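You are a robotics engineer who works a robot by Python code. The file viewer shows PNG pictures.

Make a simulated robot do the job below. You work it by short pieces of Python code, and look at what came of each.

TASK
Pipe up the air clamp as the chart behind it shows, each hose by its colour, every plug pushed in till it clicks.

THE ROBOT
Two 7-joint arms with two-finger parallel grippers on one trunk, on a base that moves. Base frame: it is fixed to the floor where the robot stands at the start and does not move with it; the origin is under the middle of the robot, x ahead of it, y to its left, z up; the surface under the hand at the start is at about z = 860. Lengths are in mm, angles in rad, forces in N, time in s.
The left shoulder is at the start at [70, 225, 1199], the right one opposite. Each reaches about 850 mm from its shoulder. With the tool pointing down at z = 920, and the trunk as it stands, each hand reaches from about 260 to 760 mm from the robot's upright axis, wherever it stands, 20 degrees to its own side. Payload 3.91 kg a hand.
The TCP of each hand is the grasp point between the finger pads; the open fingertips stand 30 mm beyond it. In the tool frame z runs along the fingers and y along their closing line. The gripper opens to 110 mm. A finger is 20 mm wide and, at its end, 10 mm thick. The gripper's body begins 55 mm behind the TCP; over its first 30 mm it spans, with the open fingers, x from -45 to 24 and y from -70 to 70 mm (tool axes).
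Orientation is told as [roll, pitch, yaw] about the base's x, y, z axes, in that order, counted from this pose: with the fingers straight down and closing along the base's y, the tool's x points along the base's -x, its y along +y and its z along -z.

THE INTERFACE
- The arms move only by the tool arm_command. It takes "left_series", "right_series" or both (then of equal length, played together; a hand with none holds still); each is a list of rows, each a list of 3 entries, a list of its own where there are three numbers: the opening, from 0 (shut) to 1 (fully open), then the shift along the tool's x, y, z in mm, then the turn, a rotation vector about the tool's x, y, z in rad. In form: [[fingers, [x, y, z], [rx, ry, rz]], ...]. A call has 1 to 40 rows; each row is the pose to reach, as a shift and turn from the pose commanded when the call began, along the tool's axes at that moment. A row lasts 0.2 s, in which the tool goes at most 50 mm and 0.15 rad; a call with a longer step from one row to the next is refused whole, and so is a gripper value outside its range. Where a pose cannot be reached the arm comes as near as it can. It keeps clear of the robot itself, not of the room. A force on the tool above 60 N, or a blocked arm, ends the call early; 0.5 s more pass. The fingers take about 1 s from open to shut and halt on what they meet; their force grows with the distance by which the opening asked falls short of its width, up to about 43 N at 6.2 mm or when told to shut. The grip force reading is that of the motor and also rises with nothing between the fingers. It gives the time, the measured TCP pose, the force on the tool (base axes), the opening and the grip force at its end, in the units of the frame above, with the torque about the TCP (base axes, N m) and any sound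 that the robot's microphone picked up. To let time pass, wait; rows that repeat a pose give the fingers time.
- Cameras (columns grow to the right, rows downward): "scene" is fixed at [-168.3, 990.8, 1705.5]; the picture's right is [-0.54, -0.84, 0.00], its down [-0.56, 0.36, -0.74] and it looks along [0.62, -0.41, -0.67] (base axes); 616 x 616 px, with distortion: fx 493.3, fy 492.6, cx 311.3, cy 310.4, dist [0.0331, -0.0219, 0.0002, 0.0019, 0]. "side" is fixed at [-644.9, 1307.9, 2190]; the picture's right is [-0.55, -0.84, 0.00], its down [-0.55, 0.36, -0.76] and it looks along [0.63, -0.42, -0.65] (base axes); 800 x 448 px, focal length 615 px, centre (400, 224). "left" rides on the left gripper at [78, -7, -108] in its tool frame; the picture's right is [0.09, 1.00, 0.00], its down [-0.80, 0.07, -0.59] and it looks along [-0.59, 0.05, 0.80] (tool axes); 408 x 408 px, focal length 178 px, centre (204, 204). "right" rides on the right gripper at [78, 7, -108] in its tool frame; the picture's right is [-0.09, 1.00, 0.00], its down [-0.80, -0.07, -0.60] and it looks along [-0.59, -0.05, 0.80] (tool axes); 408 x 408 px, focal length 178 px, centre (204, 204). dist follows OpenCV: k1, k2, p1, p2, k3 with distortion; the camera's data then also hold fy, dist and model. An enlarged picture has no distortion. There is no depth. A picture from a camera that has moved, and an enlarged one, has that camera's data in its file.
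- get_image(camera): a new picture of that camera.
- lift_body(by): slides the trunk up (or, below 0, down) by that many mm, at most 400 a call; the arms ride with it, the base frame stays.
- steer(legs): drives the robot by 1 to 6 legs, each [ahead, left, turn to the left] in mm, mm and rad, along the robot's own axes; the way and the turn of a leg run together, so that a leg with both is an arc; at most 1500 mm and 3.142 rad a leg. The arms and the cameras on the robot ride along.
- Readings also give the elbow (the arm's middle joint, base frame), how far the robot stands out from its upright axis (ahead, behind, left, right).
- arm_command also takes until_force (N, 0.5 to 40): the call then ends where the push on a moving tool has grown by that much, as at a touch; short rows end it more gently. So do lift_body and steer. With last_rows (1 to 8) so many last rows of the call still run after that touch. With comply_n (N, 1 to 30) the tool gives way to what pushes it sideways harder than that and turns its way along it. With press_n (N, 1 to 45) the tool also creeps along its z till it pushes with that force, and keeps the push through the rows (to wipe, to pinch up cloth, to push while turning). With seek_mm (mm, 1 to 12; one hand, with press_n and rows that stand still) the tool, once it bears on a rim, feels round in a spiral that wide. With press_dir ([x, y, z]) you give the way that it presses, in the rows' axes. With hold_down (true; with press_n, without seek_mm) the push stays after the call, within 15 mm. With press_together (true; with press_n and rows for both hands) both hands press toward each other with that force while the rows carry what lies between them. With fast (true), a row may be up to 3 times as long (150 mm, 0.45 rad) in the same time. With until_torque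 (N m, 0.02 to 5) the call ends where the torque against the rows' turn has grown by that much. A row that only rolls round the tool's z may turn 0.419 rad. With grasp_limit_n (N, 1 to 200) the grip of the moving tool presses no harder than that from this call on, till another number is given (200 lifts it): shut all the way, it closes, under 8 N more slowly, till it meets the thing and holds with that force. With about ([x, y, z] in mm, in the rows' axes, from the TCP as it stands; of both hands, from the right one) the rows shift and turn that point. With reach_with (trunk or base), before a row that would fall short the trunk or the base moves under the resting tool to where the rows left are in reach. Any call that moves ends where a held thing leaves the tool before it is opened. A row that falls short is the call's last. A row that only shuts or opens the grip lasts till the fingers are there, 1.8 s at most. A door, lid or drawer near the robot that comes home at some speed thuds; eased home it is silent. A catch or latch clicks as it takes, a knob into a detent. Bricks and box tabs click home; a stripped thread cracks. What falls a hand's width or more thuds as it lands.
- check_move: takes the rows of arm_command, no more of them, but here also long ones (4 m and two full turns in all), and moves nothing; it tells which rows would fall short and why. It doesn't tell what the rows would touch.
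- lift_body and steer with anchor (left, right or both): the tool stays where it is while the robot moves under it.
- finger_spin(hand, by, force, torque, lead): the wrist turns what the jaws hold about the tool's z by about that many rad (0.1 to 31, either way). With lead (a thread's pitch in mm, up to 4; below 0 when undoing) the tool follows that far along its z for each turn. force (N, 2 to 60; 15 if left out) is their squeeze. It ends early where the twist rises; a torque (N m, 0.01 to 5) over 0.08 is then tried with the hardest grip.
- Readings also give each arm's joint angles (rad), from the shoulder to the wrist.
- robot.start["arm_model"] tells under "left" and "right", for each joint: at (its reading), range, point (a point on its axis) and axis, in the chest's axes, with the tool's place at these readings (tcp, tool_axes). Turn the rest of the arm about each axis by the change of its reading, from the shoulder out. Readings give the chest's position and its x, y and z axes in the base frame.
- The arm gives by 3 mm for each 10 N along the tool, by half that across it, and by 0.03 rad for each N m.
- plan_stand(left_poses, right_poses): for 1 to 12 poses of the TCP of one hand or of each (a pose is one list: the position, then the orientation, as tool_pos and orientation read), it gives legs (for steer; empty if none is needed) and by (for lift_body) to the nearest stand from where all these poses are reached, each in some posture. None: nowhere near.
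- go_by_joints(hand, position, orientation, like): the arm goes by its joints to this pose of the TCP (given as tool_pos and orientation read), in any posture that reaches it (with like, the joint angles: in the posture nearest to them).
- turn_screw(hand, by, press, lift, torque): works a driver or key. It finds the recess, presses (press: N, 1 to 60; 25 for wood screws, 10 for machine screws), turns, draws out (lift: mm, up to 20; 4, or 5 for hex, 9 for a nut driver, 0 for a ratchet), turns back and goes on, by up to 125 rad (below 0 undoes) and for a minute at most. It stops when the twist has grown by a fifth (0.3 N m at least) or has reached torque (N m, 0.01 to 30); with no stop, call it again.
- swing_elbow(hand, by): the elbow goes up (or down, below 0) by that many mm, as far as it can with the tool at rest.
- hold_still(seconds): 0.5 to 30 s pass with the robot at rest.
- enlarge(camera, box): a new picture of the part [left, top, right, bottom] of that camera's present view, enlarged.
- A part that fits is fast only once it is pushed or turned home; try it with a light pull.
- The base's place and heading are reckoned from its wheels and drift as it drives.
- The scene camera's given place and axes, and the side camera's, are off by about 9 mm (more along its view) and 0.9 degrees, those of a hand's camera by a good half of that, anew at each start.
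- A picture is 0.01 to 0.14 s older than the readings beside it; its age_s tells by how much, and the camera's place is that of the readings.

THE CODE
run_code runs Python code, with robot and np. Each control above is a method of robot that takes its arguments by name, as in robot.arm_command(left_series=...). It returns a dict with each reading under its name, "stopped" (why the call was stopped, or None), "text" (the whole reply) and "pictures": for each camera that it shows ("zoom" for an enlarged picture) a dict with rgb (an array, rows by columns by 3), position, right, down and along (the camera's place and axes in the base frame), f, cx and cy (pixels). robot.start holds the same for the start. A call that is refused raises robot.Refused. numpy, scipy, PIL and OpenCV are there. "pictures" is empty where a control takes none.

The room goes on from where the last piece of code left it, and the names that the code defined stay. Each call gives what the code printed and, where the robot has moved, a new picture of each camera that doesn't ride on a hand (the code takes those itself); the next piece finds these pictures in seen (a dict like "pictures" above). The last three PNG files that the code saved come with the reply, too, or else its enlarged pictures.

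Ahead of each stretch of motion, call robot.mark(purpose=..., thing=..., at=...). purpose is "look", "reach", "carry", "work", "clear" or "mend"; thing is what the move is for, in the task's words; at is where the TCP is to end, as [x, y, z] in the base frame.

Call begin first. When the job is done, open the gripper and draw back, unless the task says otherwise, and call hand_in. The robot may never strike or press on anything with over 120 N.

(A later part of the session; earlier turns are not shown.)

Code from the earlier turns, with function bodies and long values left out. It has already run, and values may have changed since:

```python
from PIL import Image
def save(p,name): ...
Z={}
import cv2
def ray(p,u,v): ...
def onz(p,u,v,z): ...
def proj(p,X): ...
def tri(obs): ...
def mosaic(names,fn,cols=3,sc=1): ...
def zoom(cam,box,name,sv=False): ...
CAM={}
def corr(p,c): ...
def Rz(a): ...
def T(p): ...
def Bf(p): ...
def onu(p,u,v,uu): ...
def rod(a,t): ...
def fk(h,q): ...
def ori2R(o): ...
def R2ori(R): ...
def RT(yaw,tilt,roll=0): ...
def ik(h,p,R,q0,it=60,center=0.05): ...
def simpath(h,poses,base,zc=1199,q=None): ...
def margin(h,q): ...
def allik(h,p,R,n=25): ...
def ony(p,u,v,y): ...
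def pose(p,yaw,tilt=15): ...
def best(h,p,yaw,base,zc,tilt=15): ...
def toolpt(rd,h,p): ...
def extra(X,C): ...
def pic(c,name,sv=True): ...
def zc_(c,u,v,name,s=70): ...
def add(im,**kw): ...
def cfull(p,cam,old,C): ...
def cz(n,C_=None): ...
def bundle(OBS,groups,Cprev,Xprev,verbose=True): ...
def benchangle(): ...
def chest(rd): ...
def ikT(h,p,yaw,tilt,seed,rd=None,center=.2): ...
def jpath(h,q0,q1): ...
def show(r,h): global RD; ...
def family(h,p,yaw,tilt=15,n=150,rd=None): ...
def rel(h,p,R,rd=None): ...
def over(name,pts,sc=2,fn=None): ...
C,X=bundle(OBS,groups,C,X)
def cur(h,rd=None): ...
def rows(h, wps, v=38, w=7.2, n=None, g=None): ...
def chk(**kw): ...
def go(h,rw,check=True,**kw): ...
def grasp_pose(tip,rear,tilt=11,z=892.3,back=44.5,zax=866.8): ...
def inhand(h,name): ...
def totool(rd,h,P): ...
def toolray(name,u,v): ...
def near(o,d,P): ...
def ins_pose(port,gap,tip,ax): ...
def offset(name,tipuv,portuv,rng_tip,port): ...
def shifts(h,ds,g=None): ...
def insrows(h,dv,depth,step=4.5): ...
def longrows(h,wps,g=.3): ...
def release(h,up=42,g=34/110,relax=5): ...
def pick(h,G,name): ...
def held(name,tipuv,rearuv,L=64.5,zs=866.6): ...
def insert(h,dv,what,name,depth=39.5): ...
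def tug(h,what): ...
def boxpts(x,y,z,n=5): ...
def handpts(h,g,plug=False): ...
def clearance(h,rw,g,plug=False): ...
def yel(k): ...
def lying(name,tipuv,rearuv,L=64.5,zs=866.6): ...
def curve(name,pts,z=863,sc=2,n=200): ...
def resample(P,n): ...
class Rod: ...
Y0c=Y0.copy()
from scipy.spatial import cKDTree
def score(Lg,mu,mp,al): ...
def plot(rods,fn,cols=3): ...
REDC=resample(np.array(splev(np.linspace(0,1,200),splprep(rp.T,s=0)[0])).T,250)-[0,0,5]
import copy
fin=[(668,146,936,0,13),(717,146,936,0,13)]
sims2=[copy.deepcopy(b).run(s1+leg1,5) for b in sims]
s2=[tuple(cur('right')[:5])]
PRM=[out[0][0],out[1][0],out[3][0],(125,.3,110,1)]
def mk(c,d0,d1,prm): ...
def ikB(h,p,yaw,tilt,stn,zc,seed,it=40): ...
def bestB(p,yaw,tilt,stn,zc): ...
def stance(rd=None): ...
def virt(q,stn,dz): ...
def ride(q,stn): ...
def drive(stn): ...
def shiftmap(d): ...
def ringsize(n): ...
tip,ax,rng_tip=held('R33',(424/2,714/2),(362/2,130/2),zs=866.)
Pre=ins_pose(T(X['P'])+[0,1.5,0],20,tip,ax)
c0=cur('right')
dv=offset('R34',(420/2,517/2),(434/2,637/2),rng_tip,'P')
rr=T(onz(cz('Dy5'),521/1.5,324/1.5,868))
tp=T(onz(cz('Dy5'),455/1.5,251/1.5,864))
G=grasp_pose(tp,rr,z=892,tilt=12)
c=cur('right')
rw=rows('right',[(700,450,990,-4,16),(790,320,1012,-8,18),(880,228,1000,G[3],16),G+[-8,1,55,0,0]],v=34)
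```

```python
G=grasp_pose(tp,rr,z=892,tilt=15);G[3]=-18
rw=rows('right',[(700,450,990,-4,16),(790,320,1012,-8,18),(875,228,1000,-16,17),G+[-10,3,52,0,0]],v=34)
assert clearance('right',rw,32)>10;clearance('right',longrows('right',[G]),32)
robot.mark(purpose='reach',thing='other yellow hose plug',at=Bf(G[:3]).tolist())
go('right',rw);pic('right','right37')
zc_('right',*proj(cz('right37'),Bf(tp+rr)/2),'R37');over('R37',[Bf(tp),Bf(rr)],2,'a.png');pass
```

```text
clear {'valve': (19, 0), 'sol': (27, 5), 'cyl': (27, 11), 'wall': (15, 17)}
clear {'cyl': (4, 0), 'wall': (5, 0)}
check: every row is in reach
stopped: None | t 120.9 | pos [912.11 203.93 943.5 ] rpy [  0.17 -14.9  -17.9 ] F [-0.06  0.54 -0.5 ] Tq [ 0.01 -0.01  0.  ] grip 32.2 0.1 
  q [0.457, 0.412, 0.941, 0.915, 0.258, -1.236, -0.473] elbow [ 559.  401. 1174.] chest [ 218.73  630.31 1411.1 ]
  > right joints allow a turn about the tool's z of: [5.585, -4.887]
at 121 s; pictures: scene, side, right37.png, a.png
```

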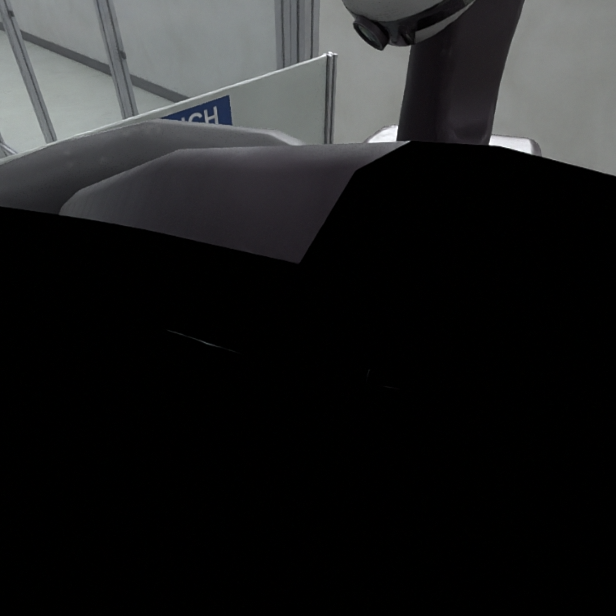

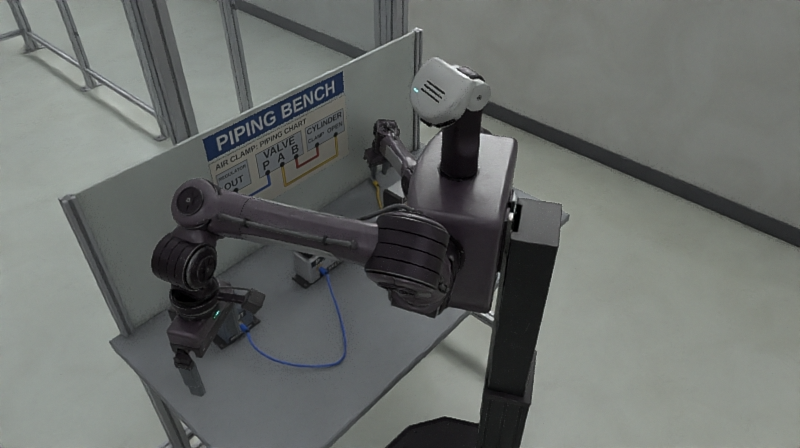

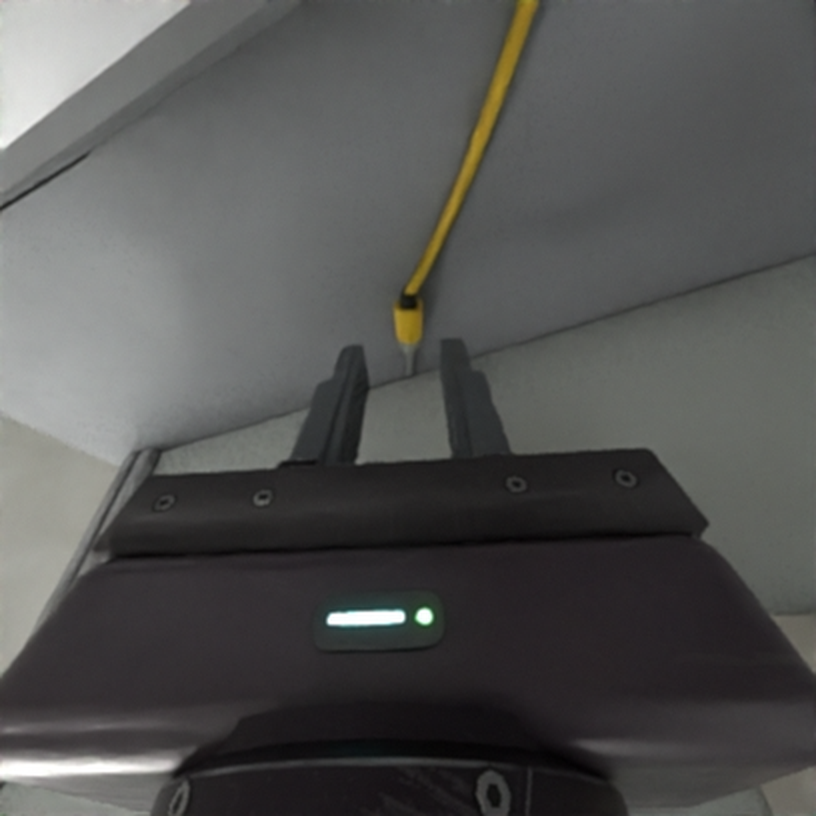

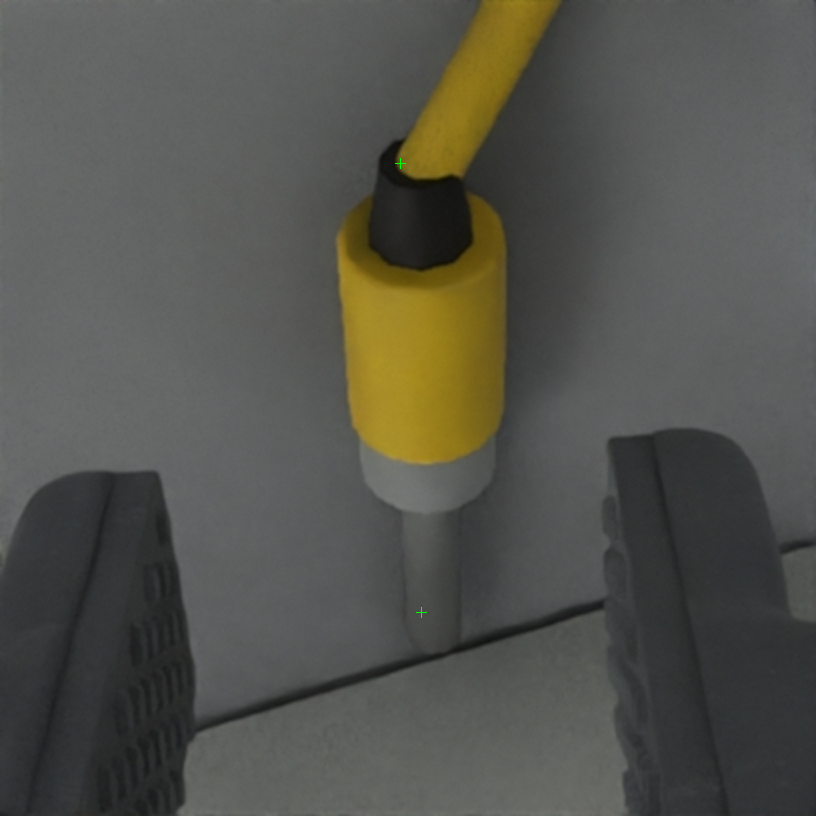

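```python
tp,rr=lying('R37',(434/2,630/2),(421/2,165/2),zs=866.3)
print('wall',T(onz(cz('R37'),200/2,730/2,859)),T(onz(cz('R37'),600/2,604/2,859)))
G=grasp_pose(tp,rr,z=891.8,tilt=14,back=45.5);G[3]=max(G[3],-20);print(G)
rw=rows('right',[G],v=10);clearance('right',rw,32)
r=go('right',rw,until_force=8)
if not r['stopped']:
    go('right',[[0.0,[0,0,0],[0,0,0]]],check=False)
inhand('right','R38');over('R38',[Bf(tp),Bf(rr)],2,'a.png');pass
```

```text
lying [975.04 182.84 862.32] [915.04 205.79 868.09]
wall [982.66 148.81 859.  ] [982.03 200.82 859.  ]
[926.72 201.32 891.8  -20.    14.  ]
clear {'cyl': (6, 6), 'wall': (0, 5)}
check: every row is in reach
stopped: None | t 123.5 | pos [926.54 200.6  891.1 ] rpy [  0.06 -14.5  -19.85] F [0.12 0.07 1.7 ] Tq [-0.05  0.02  0.  ] grip 31.8 0.1 
  q [0.574, 0.545, 0.916, 0.499, 0.208, -0.991, -0.396] elbow [ 587.  381. 1210.] chest [ 218.06  630.9  1409.5 ]
  > right joints allow a turn about the tool's z of: [3.84, -3.665]
stopped: None | t 124.5 | pos [926.01 200.54 891.  ] rpy [  0.   -13.92 -19.96] F [-1.88 -1.56  4.3 ] Tq [-0.06 -0.02  0.  ] grip 14.0 42.9 
  q [0.581, 0.552, 0.908, 0.483, 0.213, -0.995, -0.391] elbow [ 588.  381. 1211.] chest [ 217.67  630.6  1409.5 ]
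  > left_mean force: [0.04, 0.23, -0.14]
  > right_mean force: [0.15, -1.28, 2.98]
  > right joints allow a turn about the tool's z of: [3.84, -3.665]
at 125 s; pictures: scene, side, a.png
```

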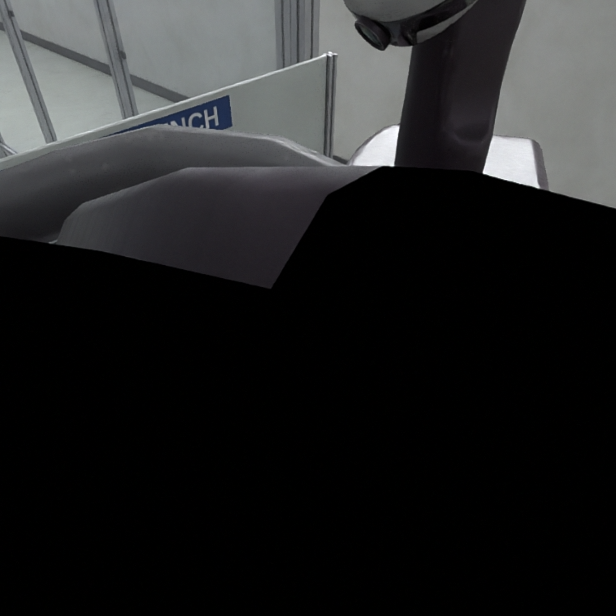

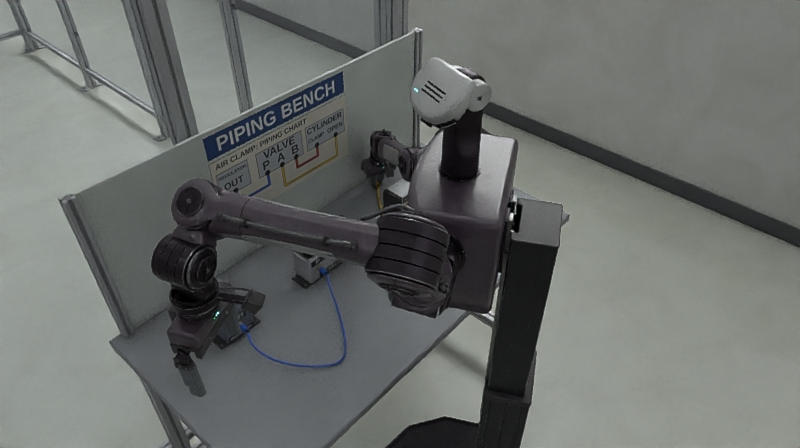

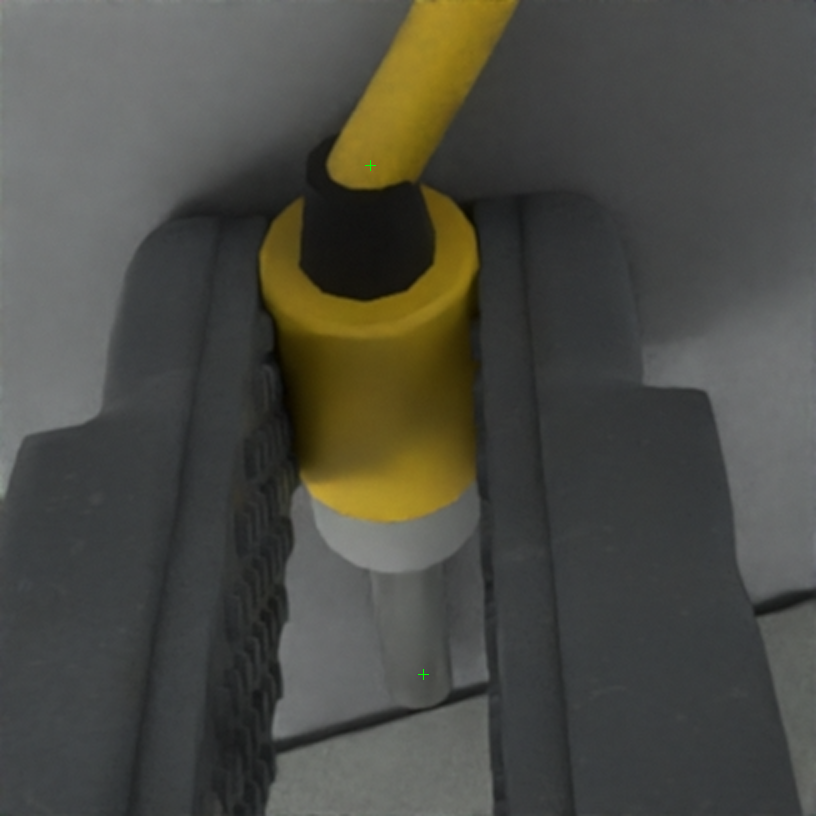

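```python
tip,ax,rng_tip=held('R38',(420/2,679/2),(364/2,163/2),zs=866.4)
Pre=ins_pose(T(X['A'])+[.5,.5,0],20,tip,ax);print(Pre);c0=cur('right')
class Rod2(Rod):
    def contacts(s,x):
        I,n,g,p=Rod.contacts(s,x);k=[len(s.S)-10,len(s.S)-1];P=s.S[k]@x
        for j,tg in zip(range(2),s.fix):
            for e in np.vstack([np.eye(3),-np.eye(3)]):
                I=np.r_[I,k[j]];n=np.vstack([n,e]);g=np.r_[g,(P[j]-tg)@e];p=np.vstack([p,P[j]])
        return I,n,g,p
def yrod(i):
    src=copy.deepcopy(sims2[i]).run(s2+[(620,20,928,-6,16)]+fin,5)
    Lg,mu,mp,al=PRM[i];Yx=Y0c.copy();Yx[:,1]=415+(Yx[:,1]-415)*(1+[18,18,18,15][i]/350)
    b=Rod2(Yx[::-1],-99.5,-99.5,Lg=Lg,al=al,mu=mu,mp=mp);b.caps=REDC;b.tree=cKDTree(REDC)
    x=src.x[::-1][2:];d=x[-1]-x[-2];b.x=np.vstack([x,x[-1]+d,x[-1]+2*d]);b.fix=[b.x[-4].copy(),b.x[-1].copy()];return b
yr=[yrod(i) for i in (1,2,3)]
finA=[tuple(Pre),tuple(Pre+[50,0,0,0,0])]
c4={'low':[(915,212,935,-20,15),(860,330,975,-15,17),(740,395,985,-12,19),(650,470,980,-10,19),(645,570,955,-3,19)],
'high':[(915,210,945,-20,15),(850,320,1030,-15,19),(740,440,1050,-12,20),(655,560,1010,-5,20)],
'higher':[(915,210,950,-20,15),(860,330,1060,-20,20),(760,500,1080,-20,22),(660,585,1020,-8,21)]}
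res=[]
for k,wp in c4.items():
    rs=[copy.deepcopy(b).run([tuple(c0[:5])]+wp+finA,5) for b in yr];res.append((k,[REDC]+[r_.x for r_ in rs]))
    rw=rows('right',wp+[Pre],v=30);print(k,len(rw));clearance('right',rw[2:],14,True);chk(right=rw+longrows('right',[Pre+[60,0,0,0,0]],0))
plot(res,'a.png')
```

```text
ranges [192.61 142.82] tip [-43.78  -0.21  39.81] rear [17.4   0.77 19.41] world [974.88 182.56 862.9 ] [914.78 205.43 867.97]
tilt 18.43846265078042
[664.3  577.36 932.63  -0.    18.44]
low 21
clear {'valve': (17, 18), 'sol': (26, 18), 'cyl': (38, 4), 'wall': (19, 0)}
check: every row is in reach
high 22
clear {'valve': (17, 19), 'sol': (26, 19), 'cyl': (59, 5), 'wall': (15, 0)}
check: every row is in reach
higher 24
clear {'valve': (17, 21), 'sol': (26, 21), 'cyl': (70, 0), 'wall': (13, 0)}
check: every row is in reach
at 125 s; pictures: scene, side, a.png
```

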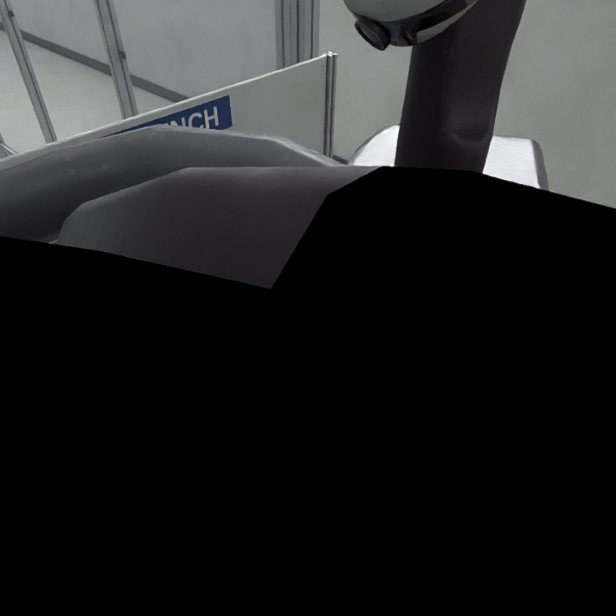

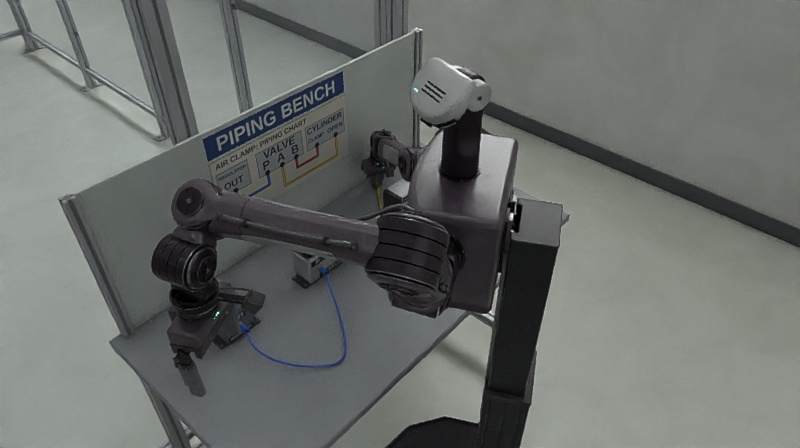

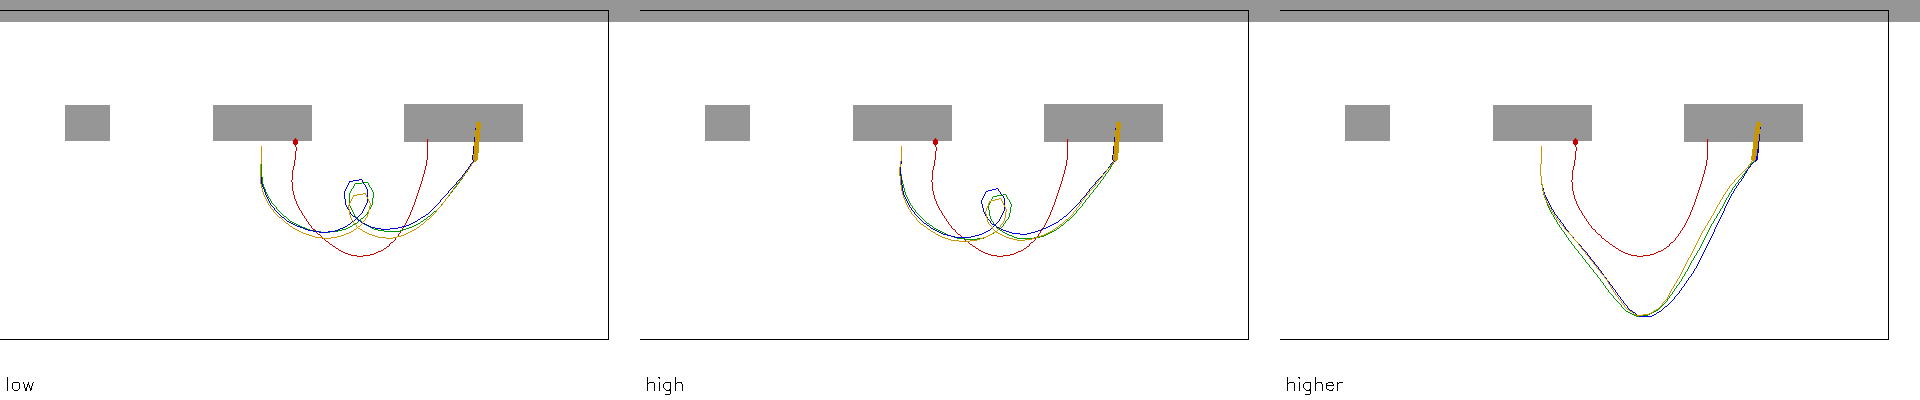

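```python
robot.mark(purpose='carry',thing='yellow hose plug to A',at=Bf(Pre[:3]).tolist())
go('right',rows('right',c4['higher']+[Pre],v=28))
zc_('right',204,205,'R39');pic('right','right39');over('R39',[X['A']],2,'a.png');print(ringsize('R39'))
```

```text
check: every row is in reach
stopped: None | t 131.2 | pos [665.88 579.44 933.3 ] rpy [ -0.06 -18.45   0.03] F [ 0.5  -0.45  0.  ] Tq [ 0.   -0.02  0.04] grip 14.0 44.0 
  q [-0.417, 0.297, -0.161, 2.019, 0.099, -1.316, 0.681] elbow [ 331.  341. 1137.] chest [ 216.27  630.05 1410.6 ]
  > right joints allow a turn about the tool's z of: [2.094, -5.585]
(np.int32(313), np.int32(504))
at 131 s; pictures: scene, side, right39.png, a.png
```

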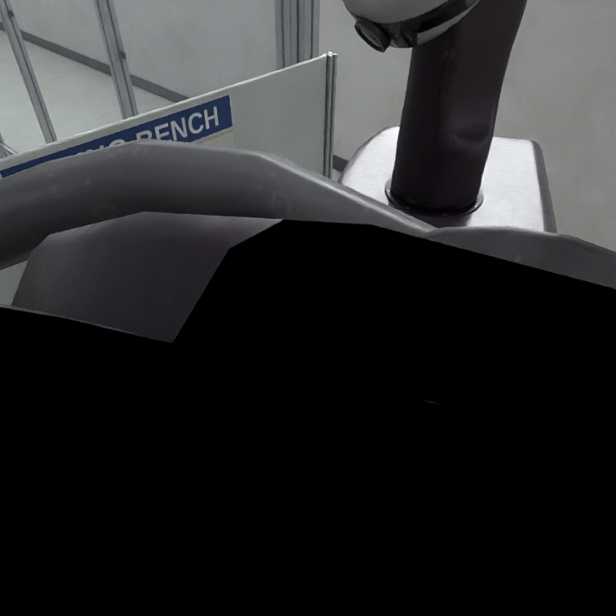

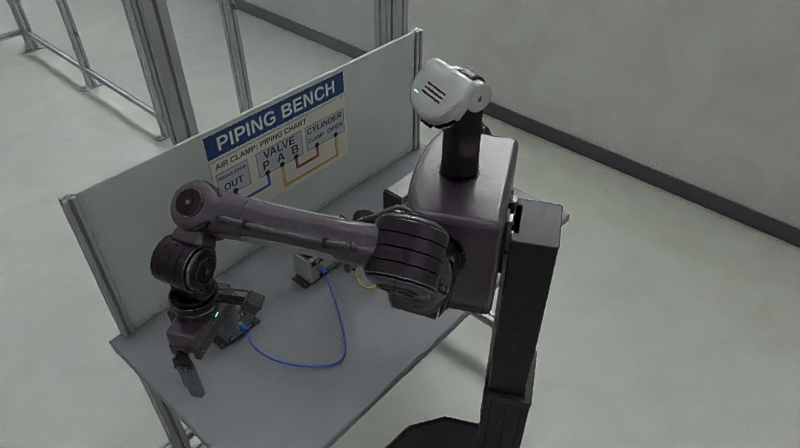

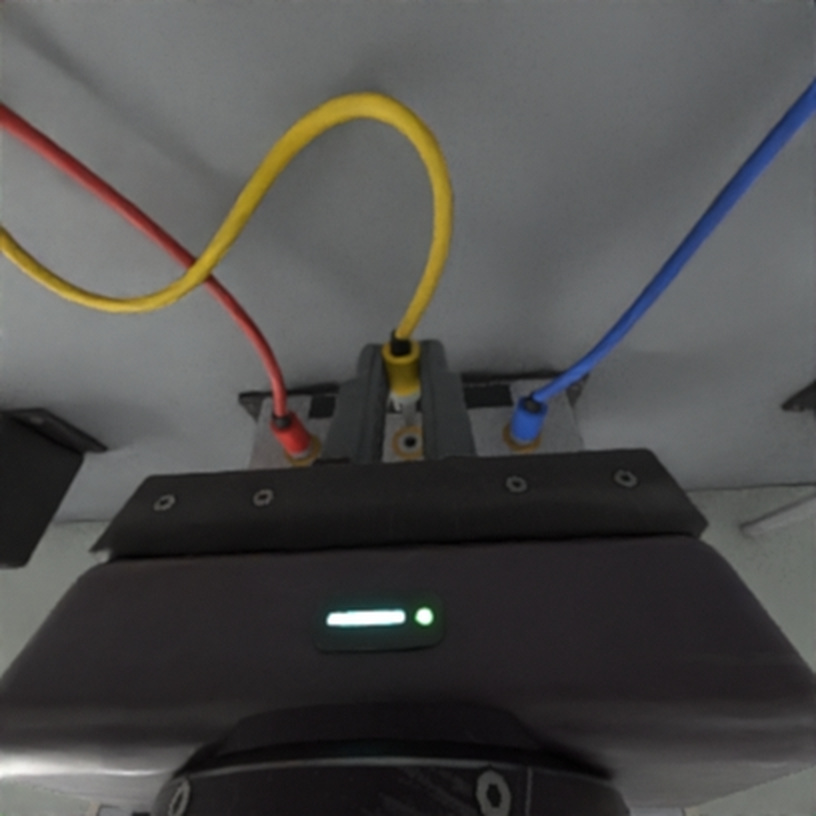

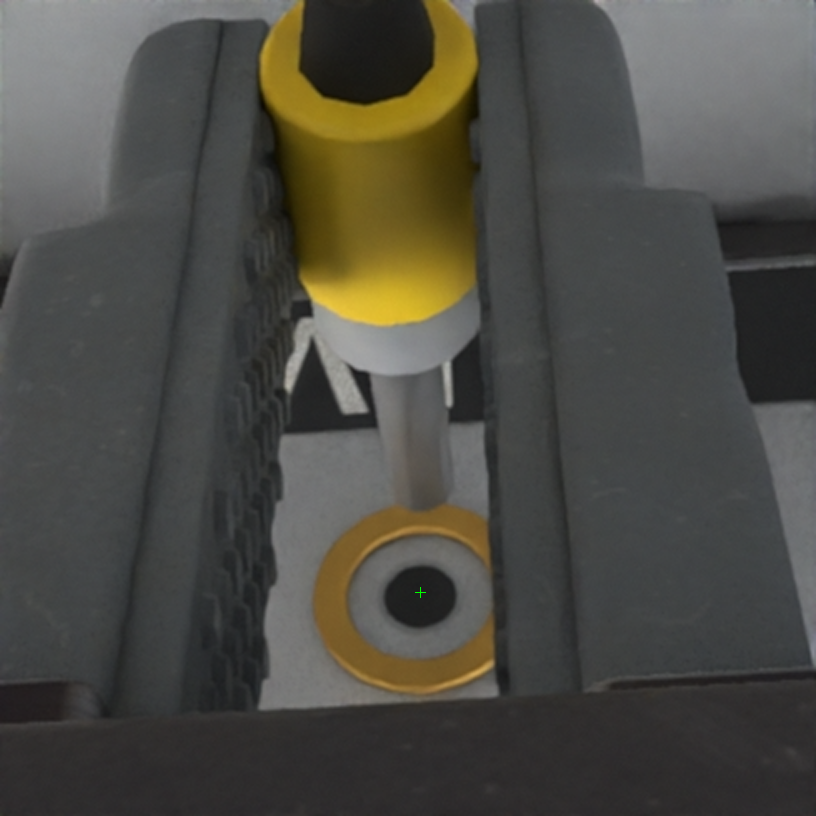

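```python
dv=offset('R39',(421/2,480/2),(420/2,597/2),rng_tip,'A');print(dv)
ok=insert('right',dv,'yellow hose plug into A','R40')
zc_('right',204,195,'R40');over('R40',[],1.5,'a.png');pic('right','right40');pass
```

```text
tip [717.73 578.43 908.41] port [738.19 576.8  909.18] on plane [737.93 576.82 909.32]
[20.46 -1.62  0.77]
check: every row is in reach
stopped: None | t 133.1 | pos [695.36 577.27 933.8 ] rpy [ -0.11 -18.16   0.26] F [-2.77  3.14 -1.5 ] Tq [0.09 0.17 0.17] grip 14.0 43.1 
  q [-0.346, 0.223, -0.075, 1.957, 0.031, -1.332, 0.621] elbow [ 340.  367. 1125.] chest [ 216.26  630.36 1410.6 ]
  > right joints allow a turn about the tool's z of: [2.094, -5.585]
stopped: None | t 135.3 | pos [713.9  578.73 934.2 ] rpy [ -0.23 -17.7    0.32] F [-22.05   1.27   2.8 ] Tq [ 0.01  0.16 -0.01] grip 14.0 42.8 
  q [-0.271, 0.182, -0.024, 1.885, -0.007, -1.349, 0.583] elbow [ 352.  384. 1122.] chest [ 210.92  630.17 1410.7 ]
  > right joints allow a turn about the tool's z of: [2.094, -5.585]
  > heard: snap
depth 27.556841462079888
stopped: None | t 136.5 | pos [715.45 577.57 933.2 ] rpy [  0.11 -18.85  -0.02] F [11.25  1.69 -4.6 ] Tq [ 0.01 -0.1   0.09] grip 14.0 43.2 
  q [-0.304, 0.209, -0.052, 1.918, 0.023, -1.323, 0.604] elbow [ 350.  371. 1125.] chest [ 221.5   632.45 1409.7 ]
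  > right joints allow a turn about the tool's z of: [2.094, -5.585]
moved in pull [ 1.55 -1.15 -1.  ]
at 136 s; pictures: scene, side, a.png, right40.png
```

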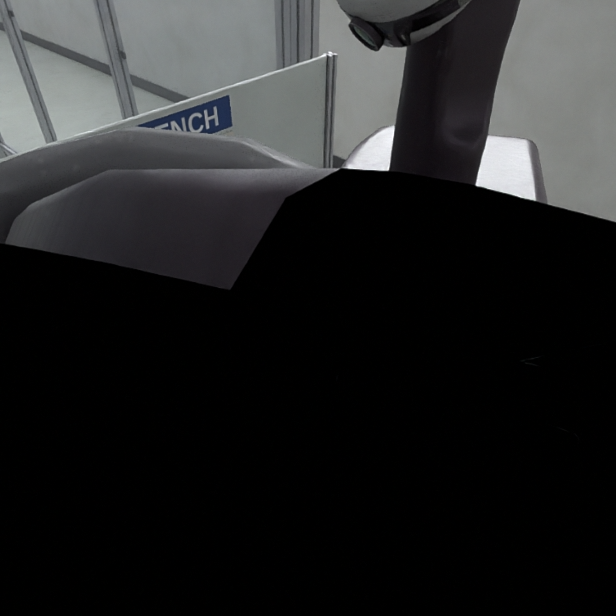

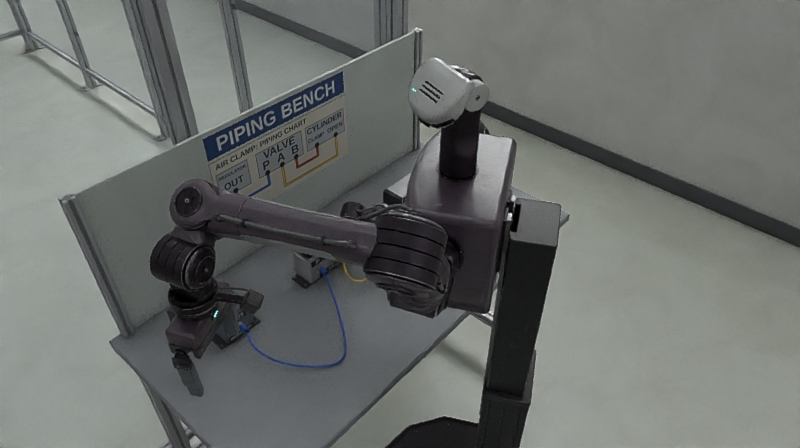

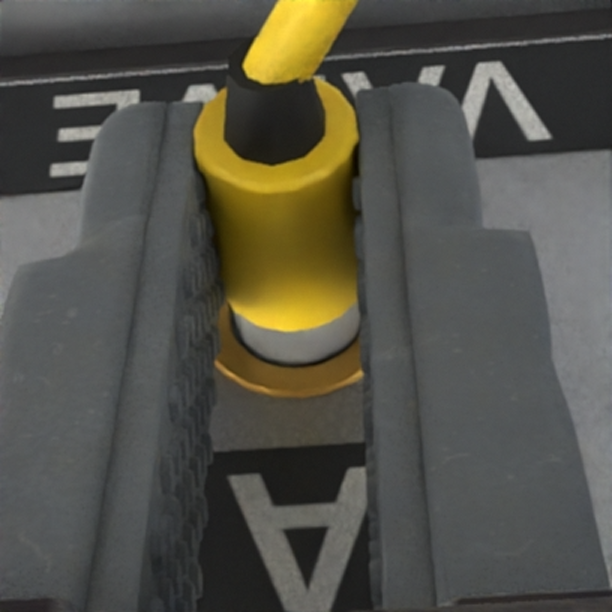

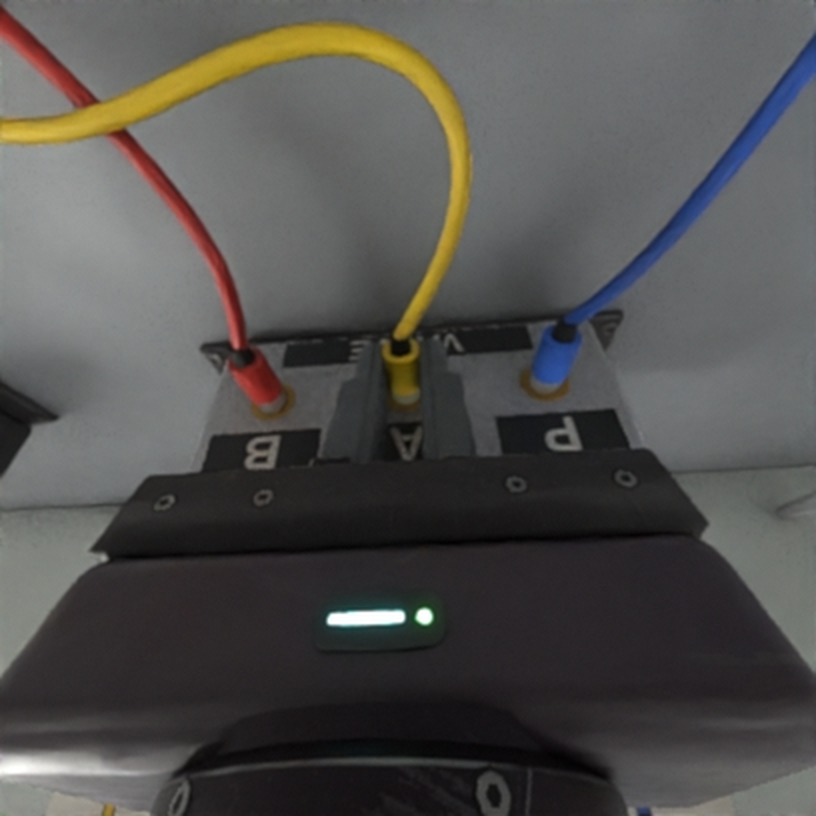

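```python
robot.mark(purpose='clear',thing='yellow hose plug in A',at=Bf([660,440,1085]).tolist())
release('right',g=32/110)
for wp in ([(685,545,1040,0,23),(660,440,1085,-5,30)],[(690,545,1040,0,24),(675,440,1075,-10,32)]):
    rw=rows('right',wp,v=32,g=1.0);clearance('right',rw,110)
    if chk(right=rw): go('right',rw,check=False);break
pic('right','right41')
for k in ['OPEN','CLAMP','B','A','P']: zc_('right',*proj(cz('right41'),X[k]-Bf([15,0,0])),'F'+k)
zc_('left',85,165,'FOUT');mosaic(['F'+k for k in ['OPEN','CLAMP','B','A','P','OUT']],'m.png')
```

```text
check: every row is in reach
stopped: None | t 138.1 | pos [700.87 576.59 973.9 ] rpy [ -0.34 -18.45  -0.02] F [-0.64 -0.45  0.  ] Tq [0.01 0.03 0.02] grip 32.0 0.0 
  q [-0.33, 0.213, -0.045, 2.053, 0.024, -1.445, 0.599] elbow [ 343.  370. 1127.] chest [ 217.59  631.45 1409.1 ]
  > right joints allow a turn about the tool's z of: [3.491, -5.585]
clear {'valve': (25, 0), 'sol': (29, 0)}
check: every row is in reach
stopped: None | t 141.3 | pos [ 660.77  441.18 1084.8 ] rpy [ -0.06 -30.08  -4.78] F [-0.09  0.44  0.1 ] Tq [ 0.   -0.02 -0.01] grip 110.2 0.0 
  q [-0.565, -0.119, 0.209, 2.512, 0.838, -1.37, -0.534] elbow [ 241.  424. 1150.] chest [ 215.9  631.7 1412. ]
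  > right joints allow a turn about the tool's z of: [3.84, -2.443]
at 141 s; pictures: scene, side, right41.png, m.png
```

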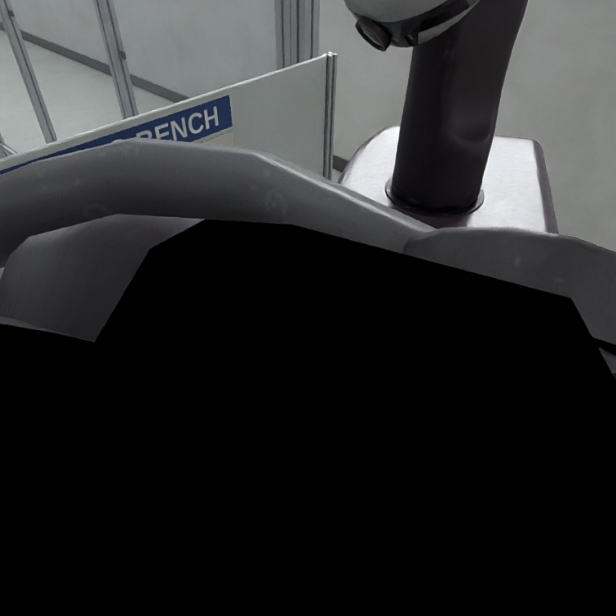

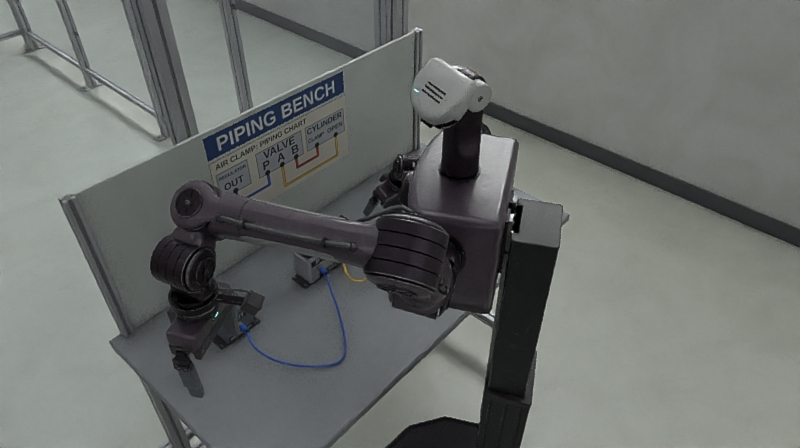

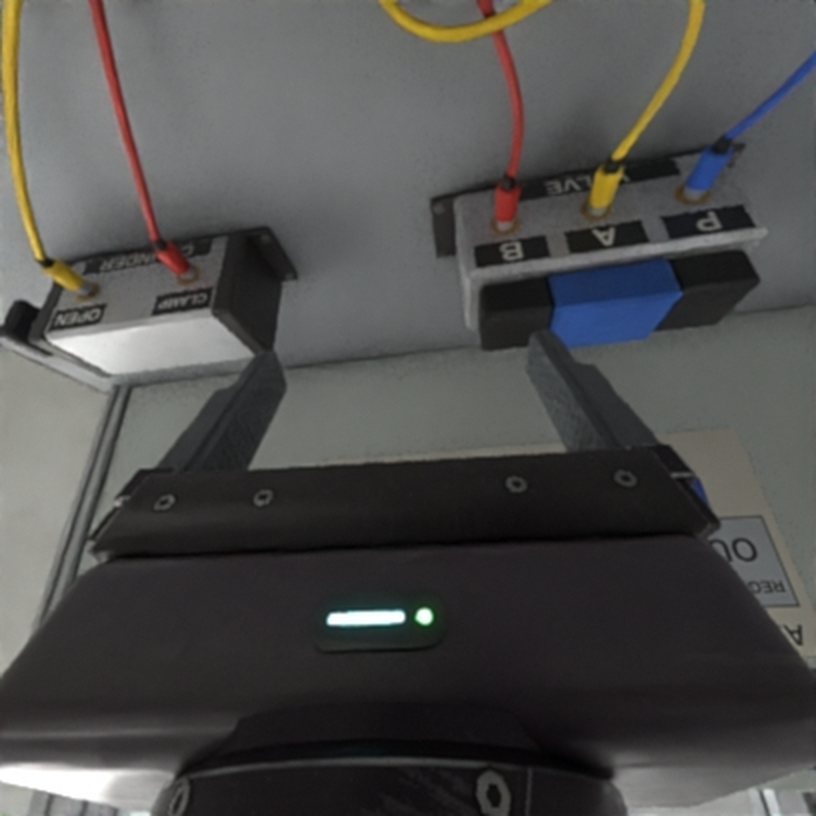

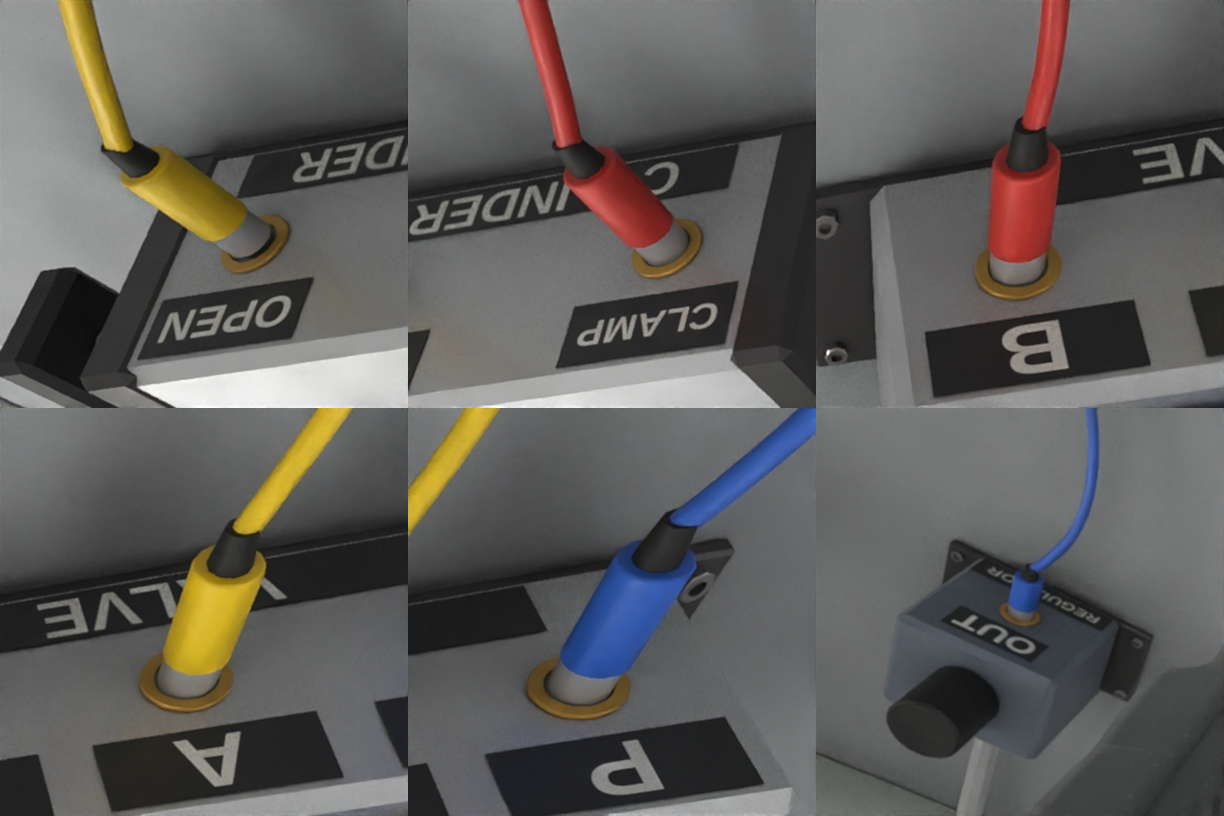

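```python
Image.fromarray(np.hstack([cv2.resize(Z['F'+k]['rgb'][110:310,90:310],None,fx=4,fy=4,interpolation=cv2.INTER_CUBIC) for k in ['OPEN','CLAMP']])).save('a.png')
Image.fromarray(np.hstack([cv2.resize(Z['F'+k]['rgb'][110:320,110:300],None,fx=3,fy=3,interpolation=cv2.INTER_CUBIC) for k in ['B','A','P']])).save('b.png')
Image.fromarray(np.hstack([cv2.resize(Z[k]['rgb'][170:290,135:255],None,fx=2.2,fy=2.2,interpolation=cv2.INTER_CUBIC) for k in ['R7','R8','R10','R15','R23','R35','R40']])).save('c.png')
```

```text
at 141 s; pictures: a.png, b.png, c.png
```

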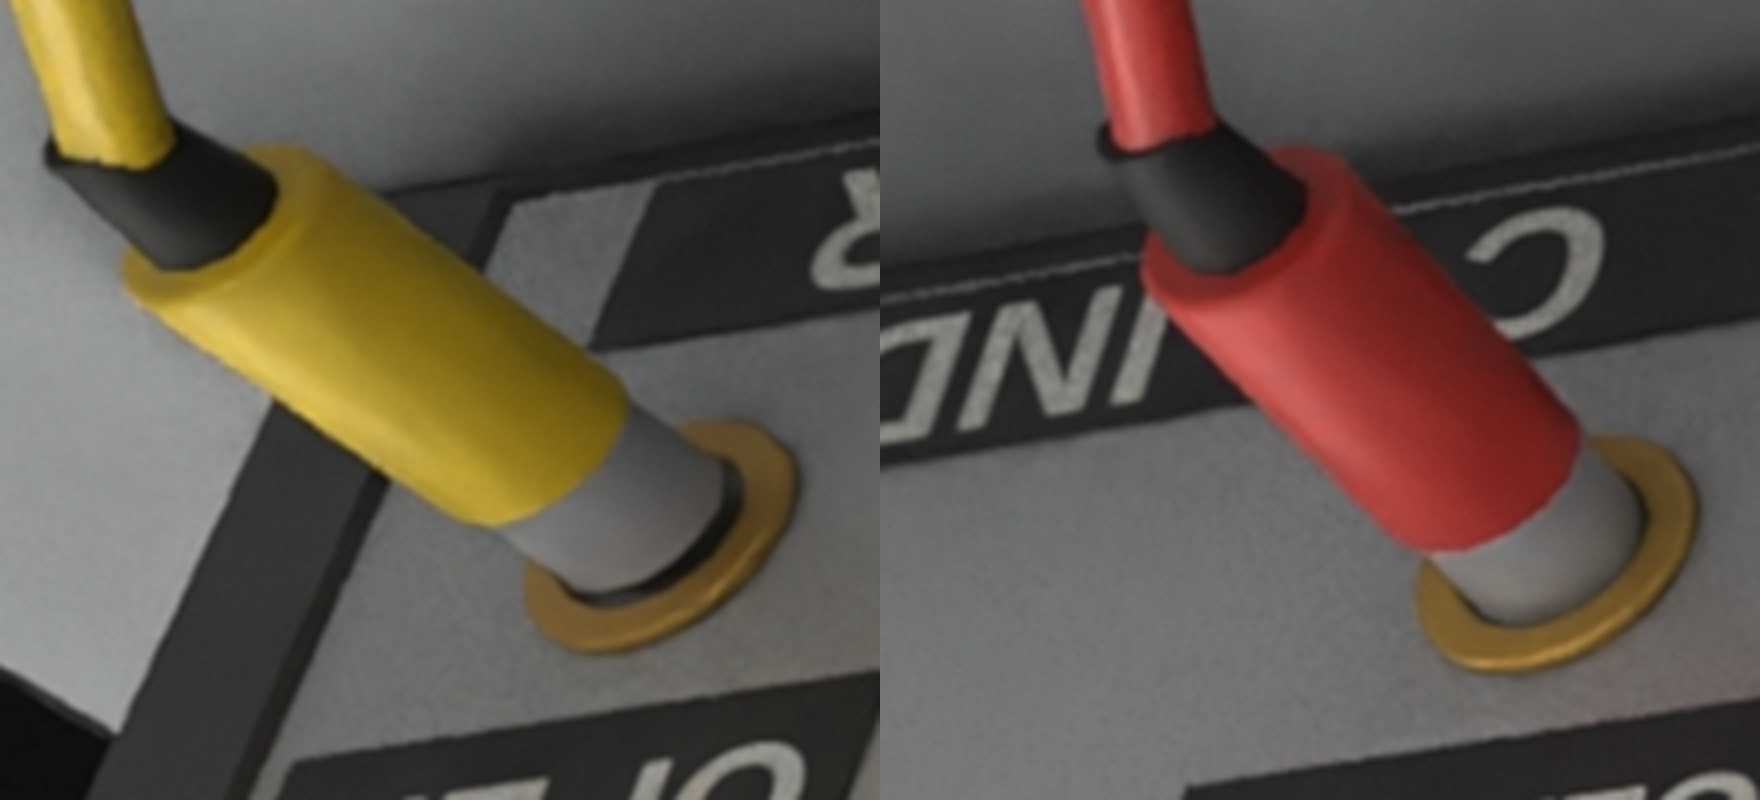

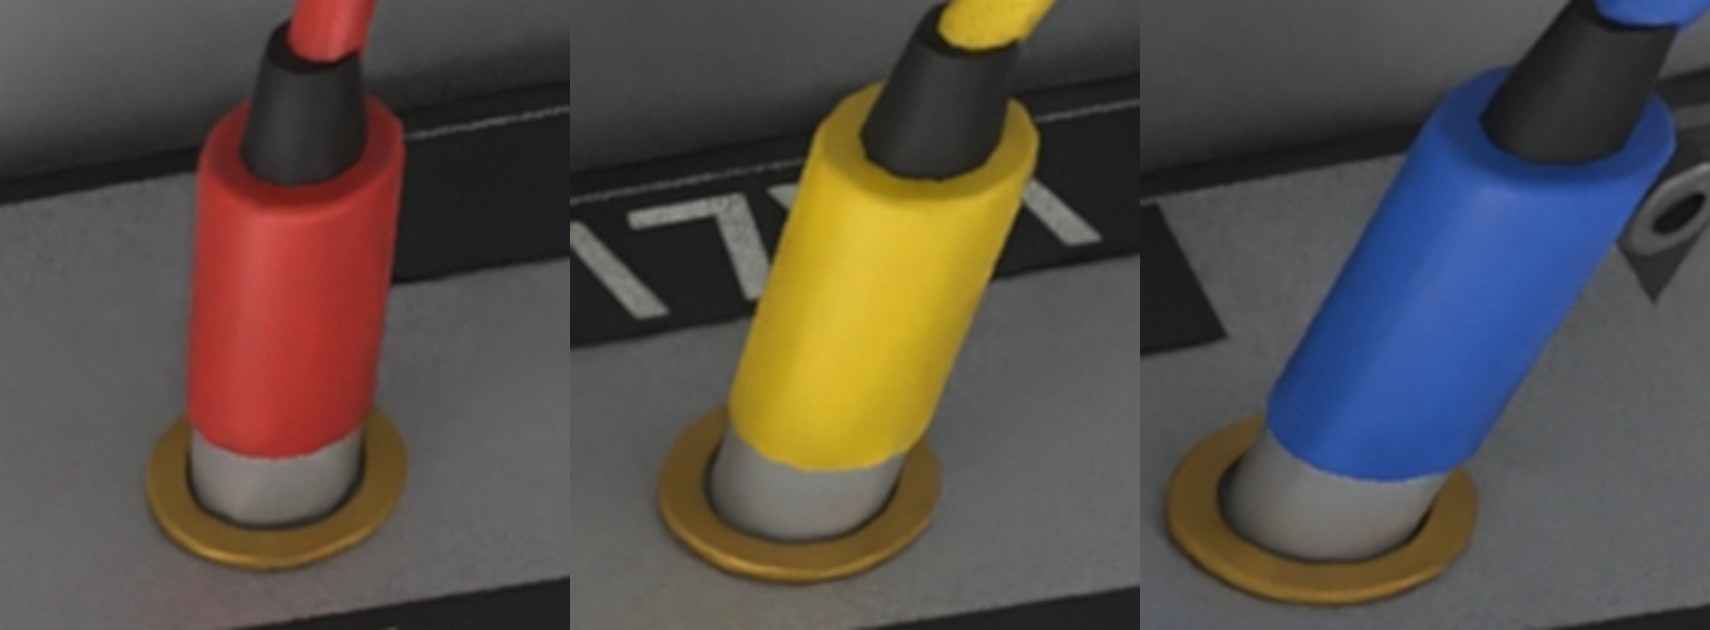

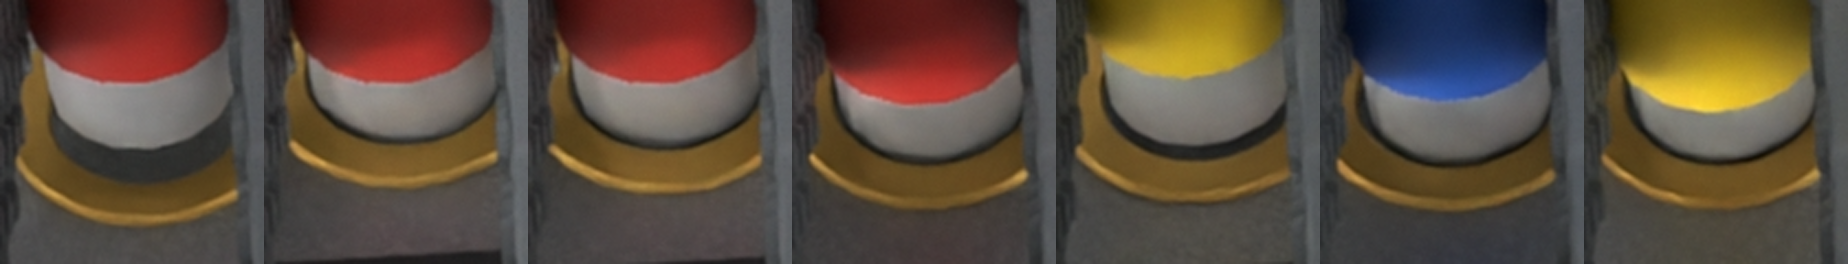

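```python
po=T(X['OPEN']);Gm=np.array([po[0]-27,po[1],932.,0,14])
robot.mark(purpose='mend',thing='yellow hose plug in OPEN',at=Bf(Gm[:3]).tolist())
rw=rows('right',[(690,230,1035,-2,20),Gm+[-8,0,48,0,0]],v=32,g=32/110);assert clearance('right',rw,60)>8
go('right',rw);pic('right','right42')
zc_('right',*proj(cz('right42'),X['OPEN']-Bf([15,0,0])),'R42');over('R42',[X['OPEN'],X['OPEN']-Bf([37,0,0])],2,'a.png');pass
```

```text
clear {'cyl': (16, 11)}
check: every row is in reach
stopped: None | t 145.4 | pos [700.45 145.9  980.2 ] rpy [  0.23 -13.98  -0.2 ] F [-0.03 -0.1   0.5 ] Tq [-0.01 -0.05  0.01] grip 32.2 0.0 
  q [0.195, 0.201, 1.264, 1.524, 1.005, -1.632, -1.794] elbow [ 471.  424. 1126.] chest [ 217.4   629.22 1410.1 ]
  > right joints allow a turn about the tool's z of: [5.061, -3.142]
at 145 s; pictures: scene, side, right42.png, a.png
```

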